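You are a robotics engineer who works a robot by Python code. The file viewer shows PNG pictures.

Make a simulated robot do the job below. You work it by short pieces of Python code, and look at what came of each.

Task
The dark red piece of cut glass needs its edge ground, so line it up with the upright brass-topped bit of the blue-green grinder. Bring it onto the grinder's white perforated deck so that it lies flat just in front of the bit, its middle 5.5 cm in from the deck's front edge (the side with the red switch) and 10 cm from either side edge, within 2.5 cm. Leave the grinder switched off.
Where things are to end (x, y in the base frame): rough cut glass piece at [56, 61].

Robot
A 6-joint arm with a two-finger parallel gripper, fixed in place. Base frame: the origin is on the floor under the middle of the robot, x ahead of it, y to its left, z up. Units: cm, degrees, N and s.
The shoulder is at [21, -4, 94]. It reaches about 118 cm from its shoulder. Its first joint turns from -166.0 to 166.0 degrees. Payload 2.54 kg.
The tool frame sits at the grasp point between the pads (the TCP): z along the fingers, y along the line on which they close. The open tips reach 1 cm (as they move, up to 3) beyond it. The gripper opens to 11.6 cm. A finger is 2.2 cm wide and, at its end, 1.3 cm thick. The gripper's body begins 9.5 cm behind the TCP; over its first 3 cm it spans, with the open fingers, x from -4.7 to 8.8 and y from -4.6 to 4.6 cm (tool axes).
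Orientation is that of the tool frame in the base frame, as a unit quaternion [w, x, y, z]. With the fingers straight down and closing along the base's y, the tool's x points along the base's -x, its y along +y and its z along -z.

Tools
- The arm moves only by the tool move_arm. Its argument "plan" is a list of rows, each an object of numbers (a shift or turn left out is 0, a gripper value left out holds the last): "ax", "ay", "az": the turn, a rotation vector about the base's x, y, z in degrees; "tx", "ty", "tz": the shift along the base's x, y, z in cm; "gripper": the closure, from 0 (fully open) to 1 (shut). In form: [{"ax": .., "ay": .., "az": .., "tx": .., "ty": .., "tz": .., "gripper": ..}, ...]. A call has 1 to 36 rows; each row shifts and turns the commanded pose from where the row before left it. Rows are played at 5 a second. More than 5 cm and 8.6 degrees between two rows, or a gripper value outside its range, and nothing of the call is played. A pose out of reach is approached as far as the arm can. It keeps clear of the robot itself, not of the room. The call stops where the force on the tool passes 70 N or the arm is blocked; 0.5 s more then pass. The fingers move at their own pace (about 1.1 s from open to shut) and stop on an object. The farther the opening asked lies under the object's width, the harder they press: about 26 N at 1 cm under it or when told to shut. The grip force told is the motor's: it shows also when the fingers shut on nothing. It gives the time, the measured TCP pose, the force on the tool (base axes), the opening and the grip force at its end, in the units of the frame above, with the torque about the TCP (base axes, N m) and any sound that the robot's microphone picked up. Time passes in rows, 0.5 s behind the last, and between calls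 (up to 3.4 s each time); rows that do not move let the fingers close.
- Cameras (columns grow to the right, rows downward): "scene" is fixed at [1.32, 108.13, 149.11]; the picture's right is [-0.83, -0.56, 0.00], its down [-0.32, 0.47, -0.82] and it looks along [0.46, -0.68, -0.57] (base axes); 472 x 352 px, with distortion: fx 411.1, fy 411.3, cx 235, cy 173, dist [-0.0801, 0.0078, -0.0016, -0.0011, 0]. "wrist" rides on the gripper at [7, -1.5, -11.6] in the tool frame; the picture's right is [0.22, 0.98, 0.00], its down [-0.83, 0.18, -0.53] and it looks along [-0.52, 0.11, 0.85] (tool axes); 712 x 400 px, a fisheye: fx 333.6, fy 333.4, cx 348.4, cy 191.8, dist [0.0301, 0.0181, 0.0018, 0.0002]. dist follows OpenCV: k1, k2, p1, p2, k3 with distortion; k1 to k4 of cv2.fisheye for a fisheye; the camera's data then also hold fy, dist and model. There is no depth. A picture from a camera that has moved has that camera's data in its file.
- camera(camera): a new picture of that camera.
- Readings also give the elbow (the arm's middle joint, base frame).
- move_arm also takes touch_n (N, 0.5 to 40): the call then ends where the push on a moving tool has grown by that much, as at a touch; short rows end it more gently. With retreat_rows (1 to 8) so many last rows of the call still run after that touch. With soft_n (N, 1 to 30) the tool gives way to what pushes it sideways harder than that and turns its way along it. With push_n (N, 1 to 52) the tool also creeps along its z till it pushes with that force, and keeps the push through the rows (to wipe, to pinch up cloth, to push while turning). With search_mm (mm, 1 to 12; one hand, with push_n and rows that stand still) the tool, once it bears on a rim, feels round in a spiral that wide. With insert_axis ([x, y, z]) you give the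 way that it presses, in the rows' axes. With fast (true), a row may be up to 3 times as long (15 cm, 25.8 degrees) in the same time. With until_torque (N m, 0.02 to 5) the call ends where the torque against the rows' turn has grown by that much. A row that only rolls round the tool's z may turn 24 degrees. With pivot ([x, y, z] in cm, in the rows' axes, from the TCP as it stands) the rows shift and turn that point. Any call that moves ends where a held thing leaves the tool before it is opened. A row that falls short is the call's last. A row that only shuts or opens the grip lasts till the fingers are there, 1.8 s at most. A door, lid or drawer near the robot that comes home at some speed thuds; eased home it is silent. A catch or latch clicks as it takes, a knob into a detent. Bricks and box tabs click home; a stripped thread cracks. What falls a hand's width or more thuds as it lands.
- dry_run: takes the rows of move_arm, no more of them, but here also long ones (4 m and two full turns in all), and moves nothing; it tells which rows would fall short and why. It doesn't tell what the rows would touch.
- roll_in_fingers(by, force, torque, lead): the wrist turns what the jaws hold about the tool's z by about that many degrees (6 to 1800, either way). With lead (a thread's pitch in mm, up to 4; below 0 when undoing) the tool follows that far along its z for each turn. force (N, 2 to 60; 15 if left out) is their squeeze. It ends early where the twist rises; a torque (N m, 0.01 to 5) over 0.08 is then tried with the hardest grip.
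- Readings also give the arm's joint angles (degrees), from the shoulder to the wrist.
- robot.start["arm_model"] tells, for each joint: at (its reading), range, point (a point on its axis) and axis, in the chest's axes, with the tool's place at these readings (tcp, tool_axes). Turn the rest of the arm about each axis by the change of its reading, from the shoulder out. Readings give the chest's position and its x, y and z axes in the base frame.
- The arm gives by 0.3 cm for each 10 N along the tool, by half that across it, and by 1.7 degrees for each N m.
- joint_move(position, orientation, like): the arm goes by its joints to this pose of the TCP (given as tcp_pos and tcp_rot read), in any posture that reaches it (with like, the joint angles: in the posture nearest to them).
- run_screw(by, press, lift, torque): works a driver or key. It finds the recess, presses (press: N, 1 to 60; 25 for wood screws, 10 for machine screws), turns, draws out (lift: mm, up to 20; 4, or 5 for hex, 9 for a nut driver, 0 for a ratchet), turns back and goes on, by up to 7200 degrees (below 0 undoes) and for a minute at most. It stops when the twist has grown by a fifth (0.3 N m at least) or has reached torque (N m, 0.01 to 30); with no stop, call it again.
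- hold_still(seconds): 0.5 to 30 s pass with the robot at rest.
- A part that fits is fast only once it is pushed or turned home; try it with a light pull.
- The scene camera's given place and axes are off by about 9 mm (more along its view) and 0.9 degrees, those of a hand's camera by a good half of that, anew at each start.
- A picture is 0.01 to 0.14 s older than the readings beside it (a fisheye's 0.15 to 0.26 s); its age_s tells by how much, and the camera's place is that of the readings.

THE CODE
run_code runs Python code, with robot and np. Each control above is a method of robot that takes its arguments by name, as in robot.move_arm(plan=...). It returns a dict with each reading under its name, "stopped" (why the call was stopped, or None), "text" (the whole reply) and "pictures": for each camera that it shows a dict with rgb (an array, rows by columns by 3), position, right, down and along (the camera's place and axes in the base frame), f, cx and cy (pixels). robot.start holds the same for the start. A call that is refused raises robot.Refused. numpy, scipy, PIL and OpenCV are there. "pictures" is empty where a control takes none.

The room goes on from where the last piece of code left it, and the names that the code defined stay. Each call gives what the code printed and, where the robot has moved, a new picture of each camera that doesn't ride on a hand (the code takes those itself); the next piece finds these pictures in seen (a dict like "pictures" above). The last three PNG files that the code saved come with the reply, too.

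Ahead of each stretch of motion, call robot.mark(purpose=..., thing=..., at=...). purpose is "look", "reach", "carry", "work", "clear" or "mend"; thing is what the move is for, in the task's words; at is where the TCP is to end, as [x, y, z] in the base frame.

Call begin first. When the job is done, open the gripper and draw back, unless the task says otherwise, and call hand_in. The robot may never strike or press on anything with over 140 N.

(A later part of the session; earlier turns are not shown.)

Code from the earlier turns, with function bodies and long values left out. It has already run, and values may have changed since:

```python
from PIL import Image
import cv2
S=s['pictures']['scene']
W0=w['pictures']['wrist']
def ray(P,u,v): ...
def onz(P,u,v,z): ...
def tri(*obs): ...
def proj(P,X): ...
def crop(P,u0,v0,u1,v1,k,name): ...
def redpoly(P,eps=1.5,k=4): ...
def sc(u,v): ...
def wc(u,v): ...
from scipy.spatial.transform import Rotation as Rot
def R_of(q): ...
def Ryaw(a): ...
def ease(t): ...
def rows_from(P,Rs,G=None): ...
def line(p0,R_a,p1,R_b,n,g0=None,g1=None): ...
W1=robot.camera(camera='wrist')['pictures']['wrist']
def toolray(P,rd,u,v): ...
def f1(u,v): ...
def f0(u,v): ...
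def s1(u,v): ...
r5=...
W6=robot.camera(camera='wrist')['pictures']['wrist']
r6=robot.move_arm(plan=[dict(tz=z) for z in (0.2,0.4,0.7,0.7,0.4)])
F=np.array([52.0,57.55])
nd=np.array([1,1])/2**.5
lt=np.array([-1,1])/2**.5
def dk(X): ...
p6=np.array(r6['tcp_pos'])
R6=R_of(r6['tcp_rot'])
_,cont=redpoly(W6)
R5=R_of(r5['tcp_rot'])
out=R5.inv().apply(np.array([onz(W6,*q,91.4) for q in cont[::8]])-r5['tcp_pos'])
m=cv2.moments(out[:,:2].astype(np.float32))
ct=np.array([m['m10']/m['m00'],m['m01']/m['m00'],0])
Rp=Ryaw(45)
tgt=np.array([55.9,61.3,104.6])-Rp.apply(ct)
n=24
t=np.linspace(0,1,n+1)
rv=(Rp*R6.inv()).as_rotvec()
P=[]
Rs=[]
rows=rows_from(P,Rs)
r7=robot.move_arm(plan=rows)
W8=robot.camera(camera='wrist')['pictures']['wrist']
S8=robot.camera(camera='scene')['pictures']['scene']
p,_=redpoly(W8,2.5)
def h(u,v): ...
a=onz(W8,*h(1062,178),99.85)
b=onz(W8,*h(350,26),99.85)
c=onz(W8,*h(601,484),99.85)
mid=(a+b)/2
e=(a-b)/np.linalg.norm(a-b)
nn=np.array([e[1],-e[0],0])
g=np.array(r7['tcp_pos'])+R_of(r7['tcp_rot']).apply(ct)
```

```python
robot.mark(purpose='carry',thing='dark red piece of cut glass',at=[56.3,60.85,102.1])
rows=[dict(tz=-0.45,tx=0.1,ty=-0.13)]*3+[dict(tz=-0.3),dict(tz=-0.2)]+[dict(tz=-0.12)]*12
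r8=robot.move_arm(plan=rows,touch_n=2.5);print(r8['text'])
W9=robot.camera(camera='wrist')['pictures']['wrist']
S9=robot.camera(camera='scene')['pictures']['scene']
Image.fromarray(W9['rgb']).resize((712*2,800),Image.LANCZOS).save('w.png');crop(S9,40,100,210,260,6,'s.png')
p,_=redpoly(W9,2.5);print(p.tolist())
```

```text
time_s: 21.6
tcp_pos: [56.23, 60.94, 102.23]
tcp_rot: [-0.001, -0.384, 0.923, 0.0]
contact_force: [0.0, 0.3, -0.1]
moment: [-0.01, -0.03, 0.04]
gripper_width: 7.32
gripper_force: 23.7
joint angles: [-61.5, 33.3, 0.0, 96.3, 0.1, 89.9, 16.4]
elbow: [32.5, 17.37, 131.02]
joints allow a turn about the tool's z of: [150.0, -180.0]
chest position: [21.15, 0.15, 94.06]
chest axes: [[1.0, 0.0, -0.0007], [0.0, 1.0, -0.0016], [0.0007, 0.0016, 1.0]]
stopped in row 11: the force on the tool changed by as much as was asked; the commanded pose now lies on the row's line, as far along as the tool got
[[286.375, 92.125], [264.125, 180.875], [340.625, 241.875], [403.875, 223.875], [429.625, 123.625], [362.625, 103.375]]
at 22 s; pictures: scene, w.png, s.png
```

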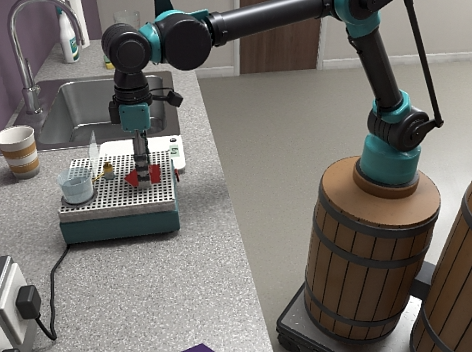

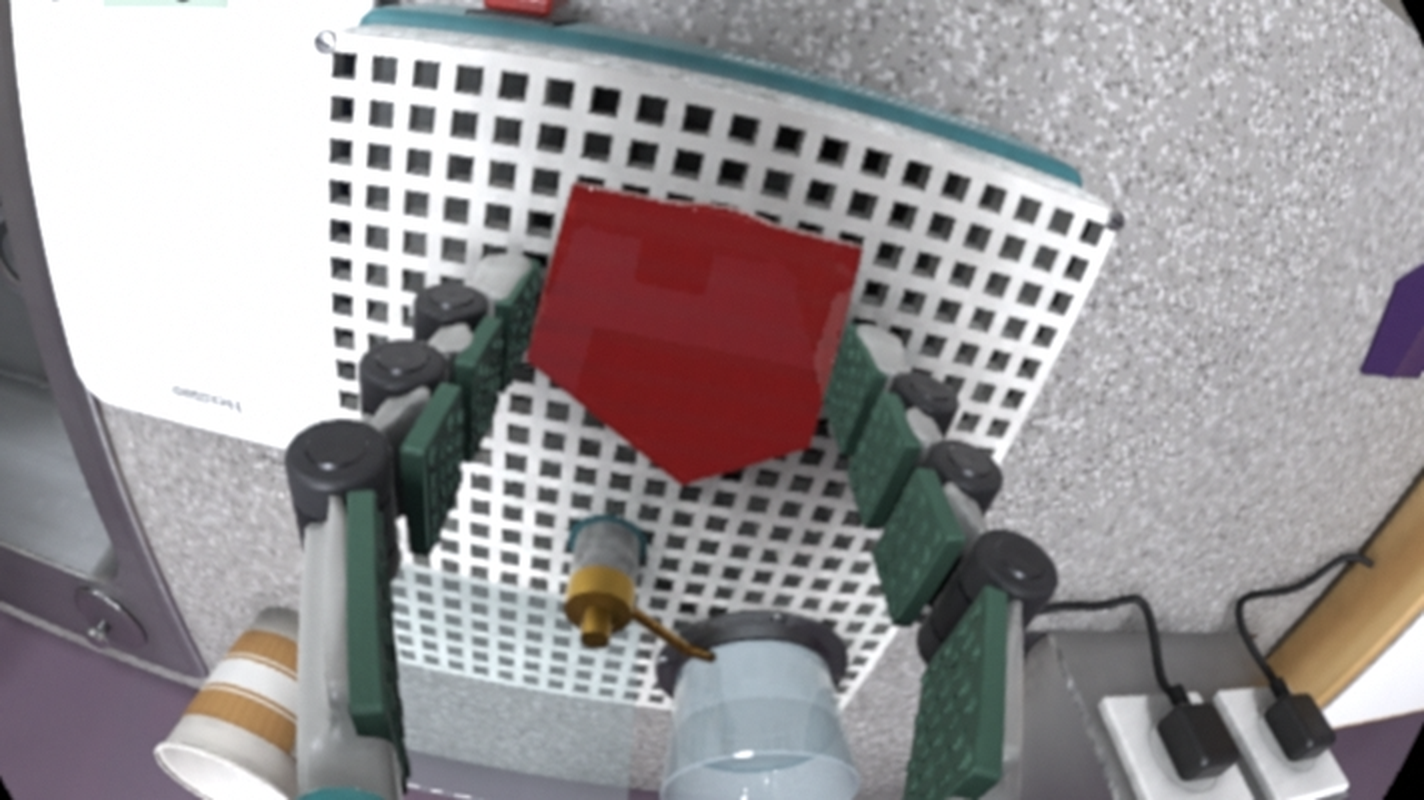

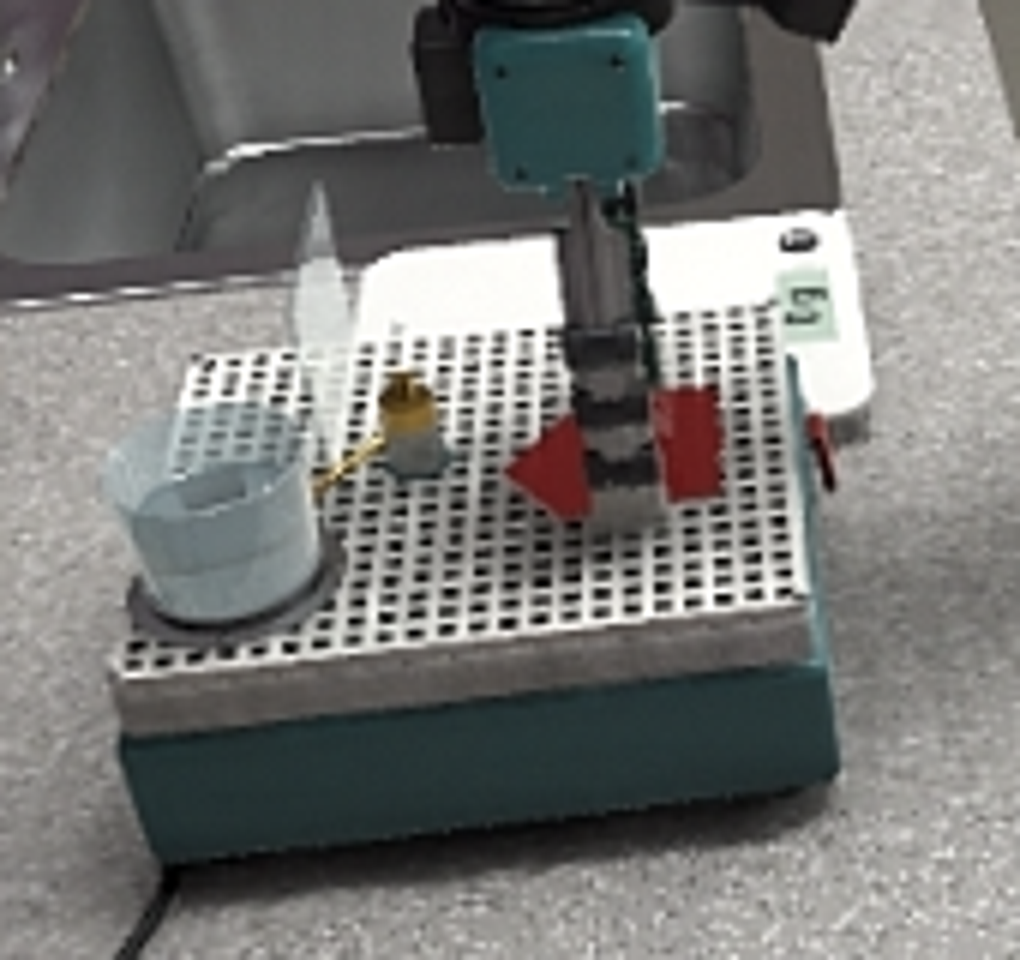

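```python
def hole(P,u,v):
    g=cv2.resize(P['rgb'],None,fx=2,fy=2,interpolation=cv2.INTER_CUBIC).mean(2)
    n,l,st,c=cv2.connectedComponentsWithStats((g[v-22:v+23,u-22:u+23]<160).astype(np.uint8))
    k=l[22,22];return h(c[k][0]+u-22,c[k][1]+v-22)
for a,b in [((372,50),(344,65)),((1037,192),(1094,231)),((367,262),(341,303)),((976,319),(1026,360)),((406,54),(384,70)),((1004,182),(1061,219))]:
    print(tri((W8,*hole(W8,*a)),(W9,*hole(W9,*b))))
for z in (99.3,99.5,99.7,99.9):
    print(z,np.linalg.norm(onz(W8,*hole(W8,372,50),z)-onz(W8,*hole(W8,1037,192),z)),np.linalg.norm(onz(W9,*hole(W9,344,65),z)-onz(W9,*hole(W9,1094,231),z)))
print(tri((W1,*h(668,721)),(W8,*h(1055,183)),(W9,*h(1116,220))))
```

```text
(array([60.13, 50.94, 97.79]), [0.01, 0.01])
(array([ 47.82,  62.09, 102.69]), [0.1, 0.1])
(array([63.43, 55.56, 99.73]), [0.02, 0.02])
(array([ 49.95,  64.98, 101.84]), [0.05, 0.05])
(array([59.69, 51.56, 96.98]), [0.0, 0.0])
(array([ 48.25,  61.86, 102.09]), [0.05, 0.05])
99.3 17.862355135912484 18.357675318886603
99.5 17.649073283543377 18.10429125651411
99.7 17.435791431174277 17.850907194141627
99.9 17.222509578805166 17.597523131769133
(array([46.11, 63.76, 99.83]), [0.03, 0.14, 0.14])
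at 22 s; pictures: none, as the robot has not moved
```

```python
W9b=robot.camera(camera='wrist')['pictures']['wrist']
def rect(P,z,k=40):
    d,l=np.meshgrid(np.arange(-1,14,1/k),np.arange(-11,11,1/k),indexing='ij')
    X=np.c_[F+d.reshape(-1,1)*nd+l.reshape(-1,1)*lt,np.full(d.size,z)]
    uv=proj(P,X).reshape(*d.shape,2).astype(np.float32)
    return cv2.remap(P['rgb'],uv[...,0],uv[...,1],cv2.INTER_CUBIC)
ims=[rect(P,99.75) for P in (W8,W9b,S9,W1)]
Image.fromarray(np.vstack([np.hstack(ims[:2]),np.hstack(ims[2:])])).save('a.png')
for P in (W8,W9,W9b): print(P['position'],P['age_s'])
```

```text
[ 52.23  55.28 116.05] 0.193
[ 52.36  54.92 113.79] 0.193
[ 52.36  54.92 113.79] 0.193
at 22 s; pictures: a.png
```

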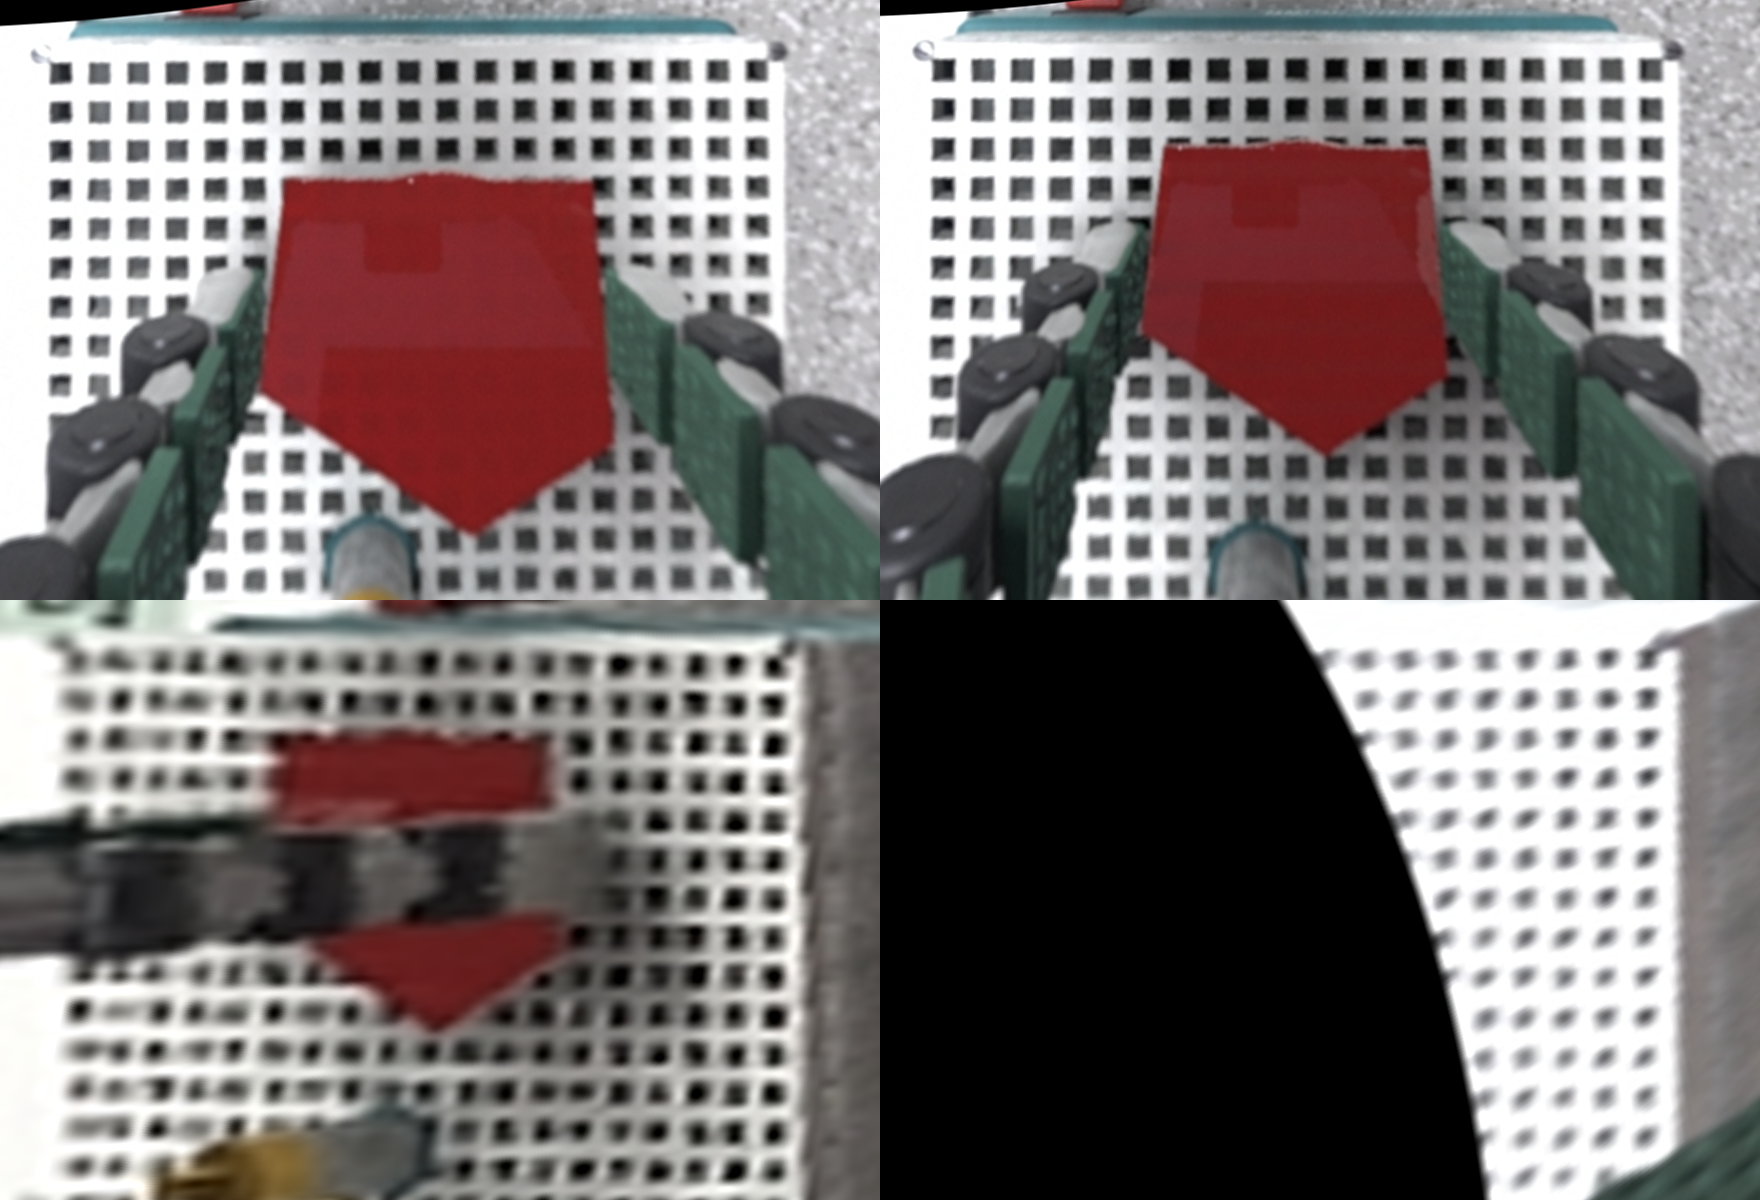

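```python
p8=np.array(r8['tcp_pos']);R8=R_of(r8['tcp_rot']);end=p8+[-6,-6,14]
robot.mark(purpose='clear',thing='dark red piece of cut glass',at=[float(x) for x in end])
n=10;t=np.linspace(0,1,n+1)
P=[p8+np.array([-6*ease(x**1.8),-6*ease(x**1.8),14*ease(x)]) for x in t]
G=[0.18*max(0,1-2.5*x) for x in t]
rows=[dict(gripper=0.38),dict(gripper=0.31),dict(gripper=0.24),dict(gripper=0.18)]+rows_from(P,[R8]*(n+1),G)
r9=robot.move_arm(plan=rows);print(r9['text'])
WA=robot.camera(camera='wrist')['pictures']['wrist']
SA=robot.camera(camera='scene')['pictures']['scene']
Image.fromarray(WA['rgb']).resize((712*2,800),Image.LANCZOS).save('w.png')
Image.fromarray(np.hstack([S['rgb'][:,:280],SA['rgb'][:,:280]])).resize((560*3,352*3),Image.LANCZOS).save('s.png')
Image.fromarray(np.hstack([rect(WA,99.75),rect(SA,99.75)])).save('a.png')
for P_ in (WA,SA):
    _,c=redpoly(P_);o=np.array([onz(P_,*q,100.0)[:2] for q in c[::4]],np.float32);m=cv2.moments(o);g=np.array([m['m10'],m['m01']])/m['m00'];print(g,m['m00'],(g-mid[:2])@nn[:2],(g-mid[:2])@e[:2])
```

```text
time_s: 25.6
tcp_pos: [50.39, 54.93, 116.25]
tcp_rot: [-0.002, -0.384, 0.923, 0.001]
contact_force: [-0.7, 0.1, 0.4]
moment: [0.01, 0.03, -0.01]
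gripper_width: 11.56
gripper_force: 0.2
joint angles: [-63.5, 21.8, 0.0, 82.0, 0.2, 89.9, 18.4]
elbow: [28.36, 10.77, 135.4]
joints allow a turn about the tool's z of: [150.0, -190.0]
chest position: [20.98, 0.03, 93.96]
chest axes: [[1.0, 0.0, -0.0007], [0.0, 1.0, -0.0013], [0.0007, 0.0013, 1.0]]
[56.5  61.24] 43.848792731667345 5.64477107692495 0.16241270174026975
[56.18 61.3 ] 43.03826411540649 5.45521398063248 0.4350899651349429
at 26 s; pictures: scene, w.png, s.png, a.png
```

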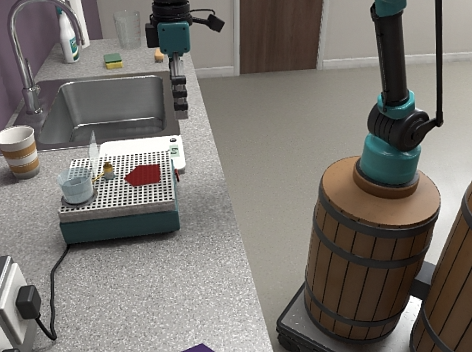

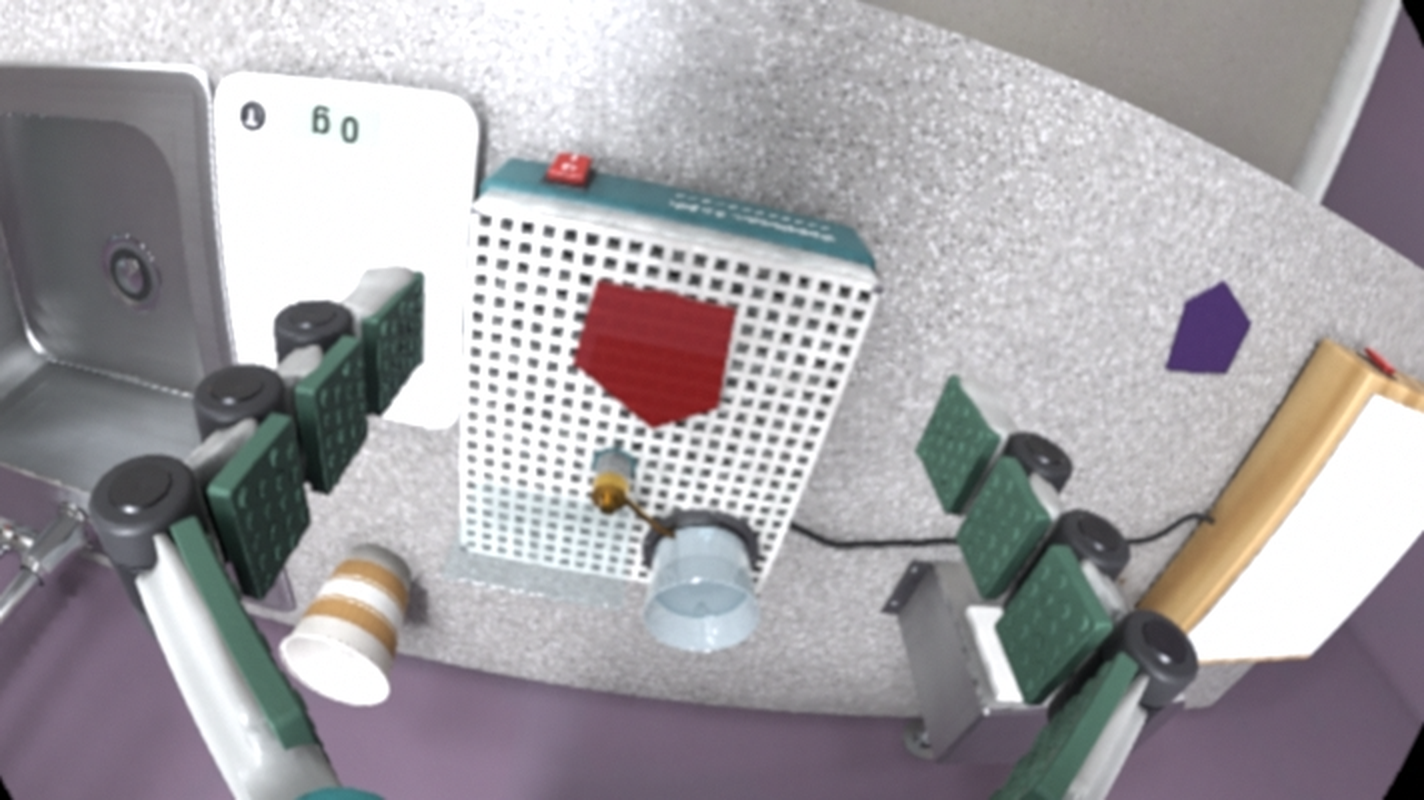

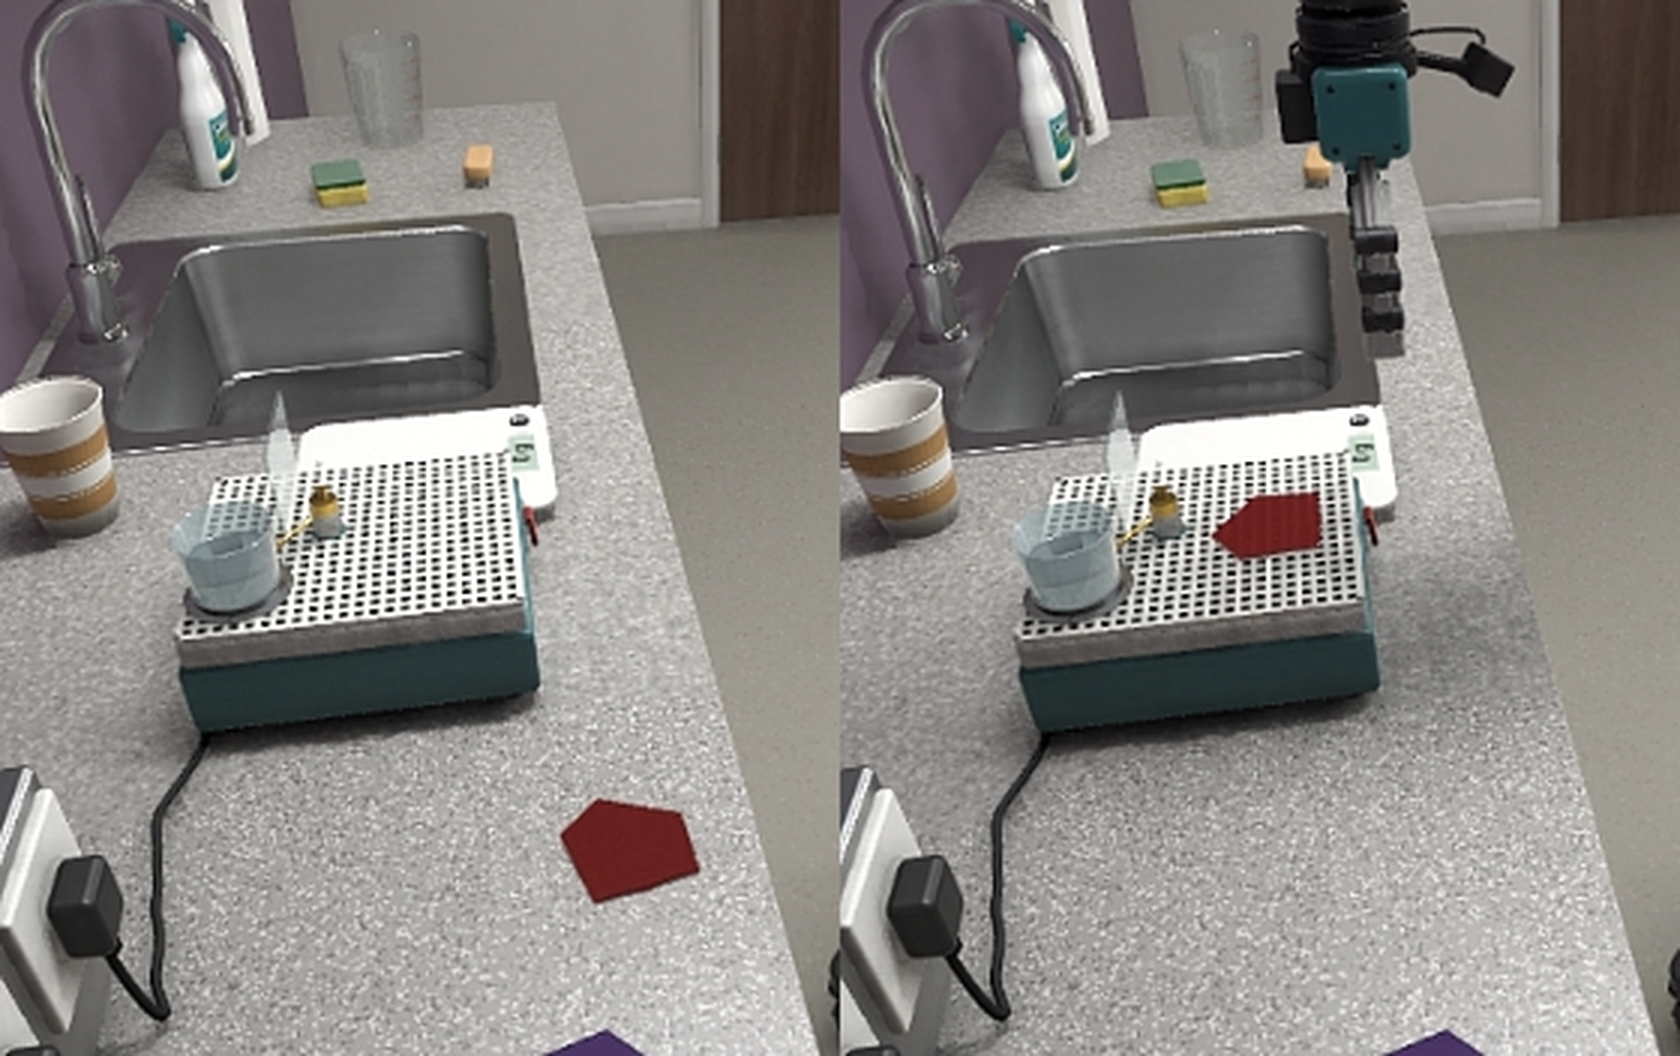

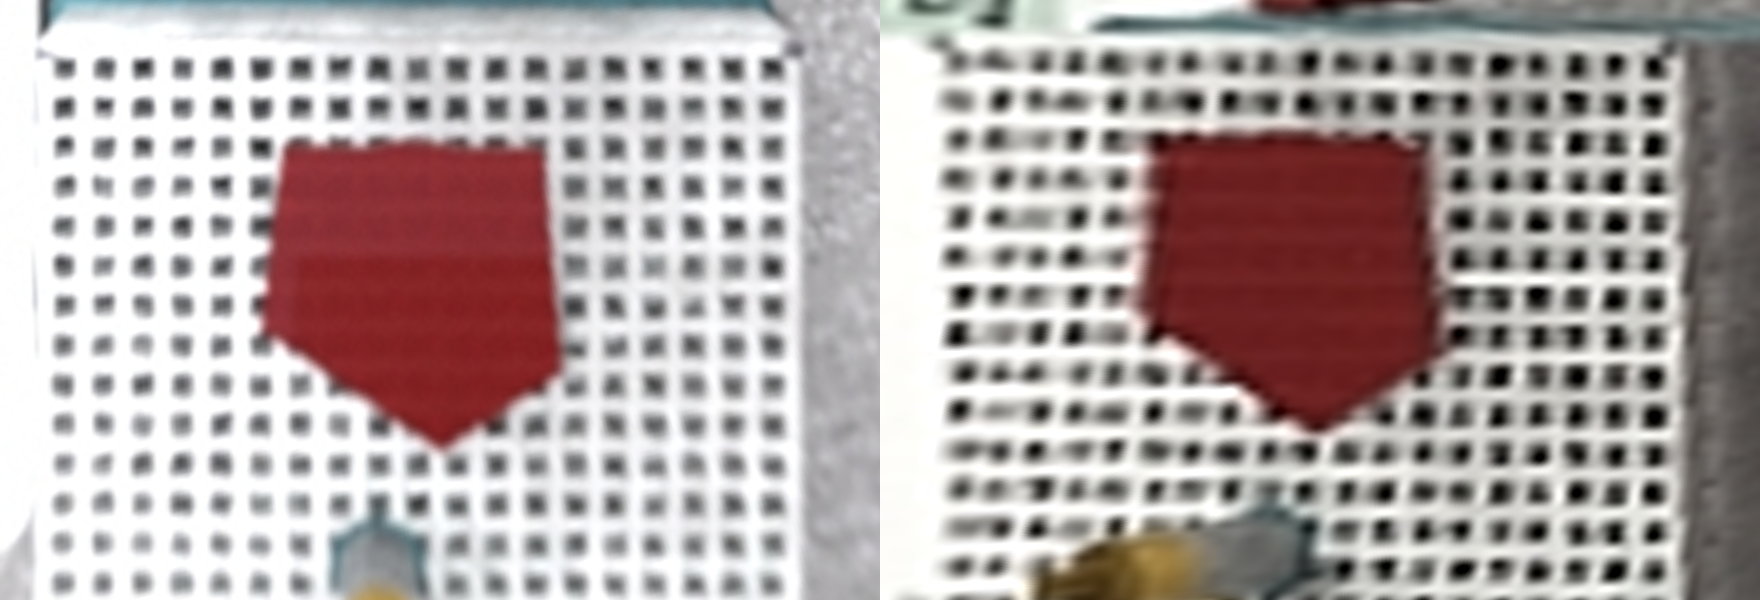

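Request:
hand_in()

```text
Handed in.
```

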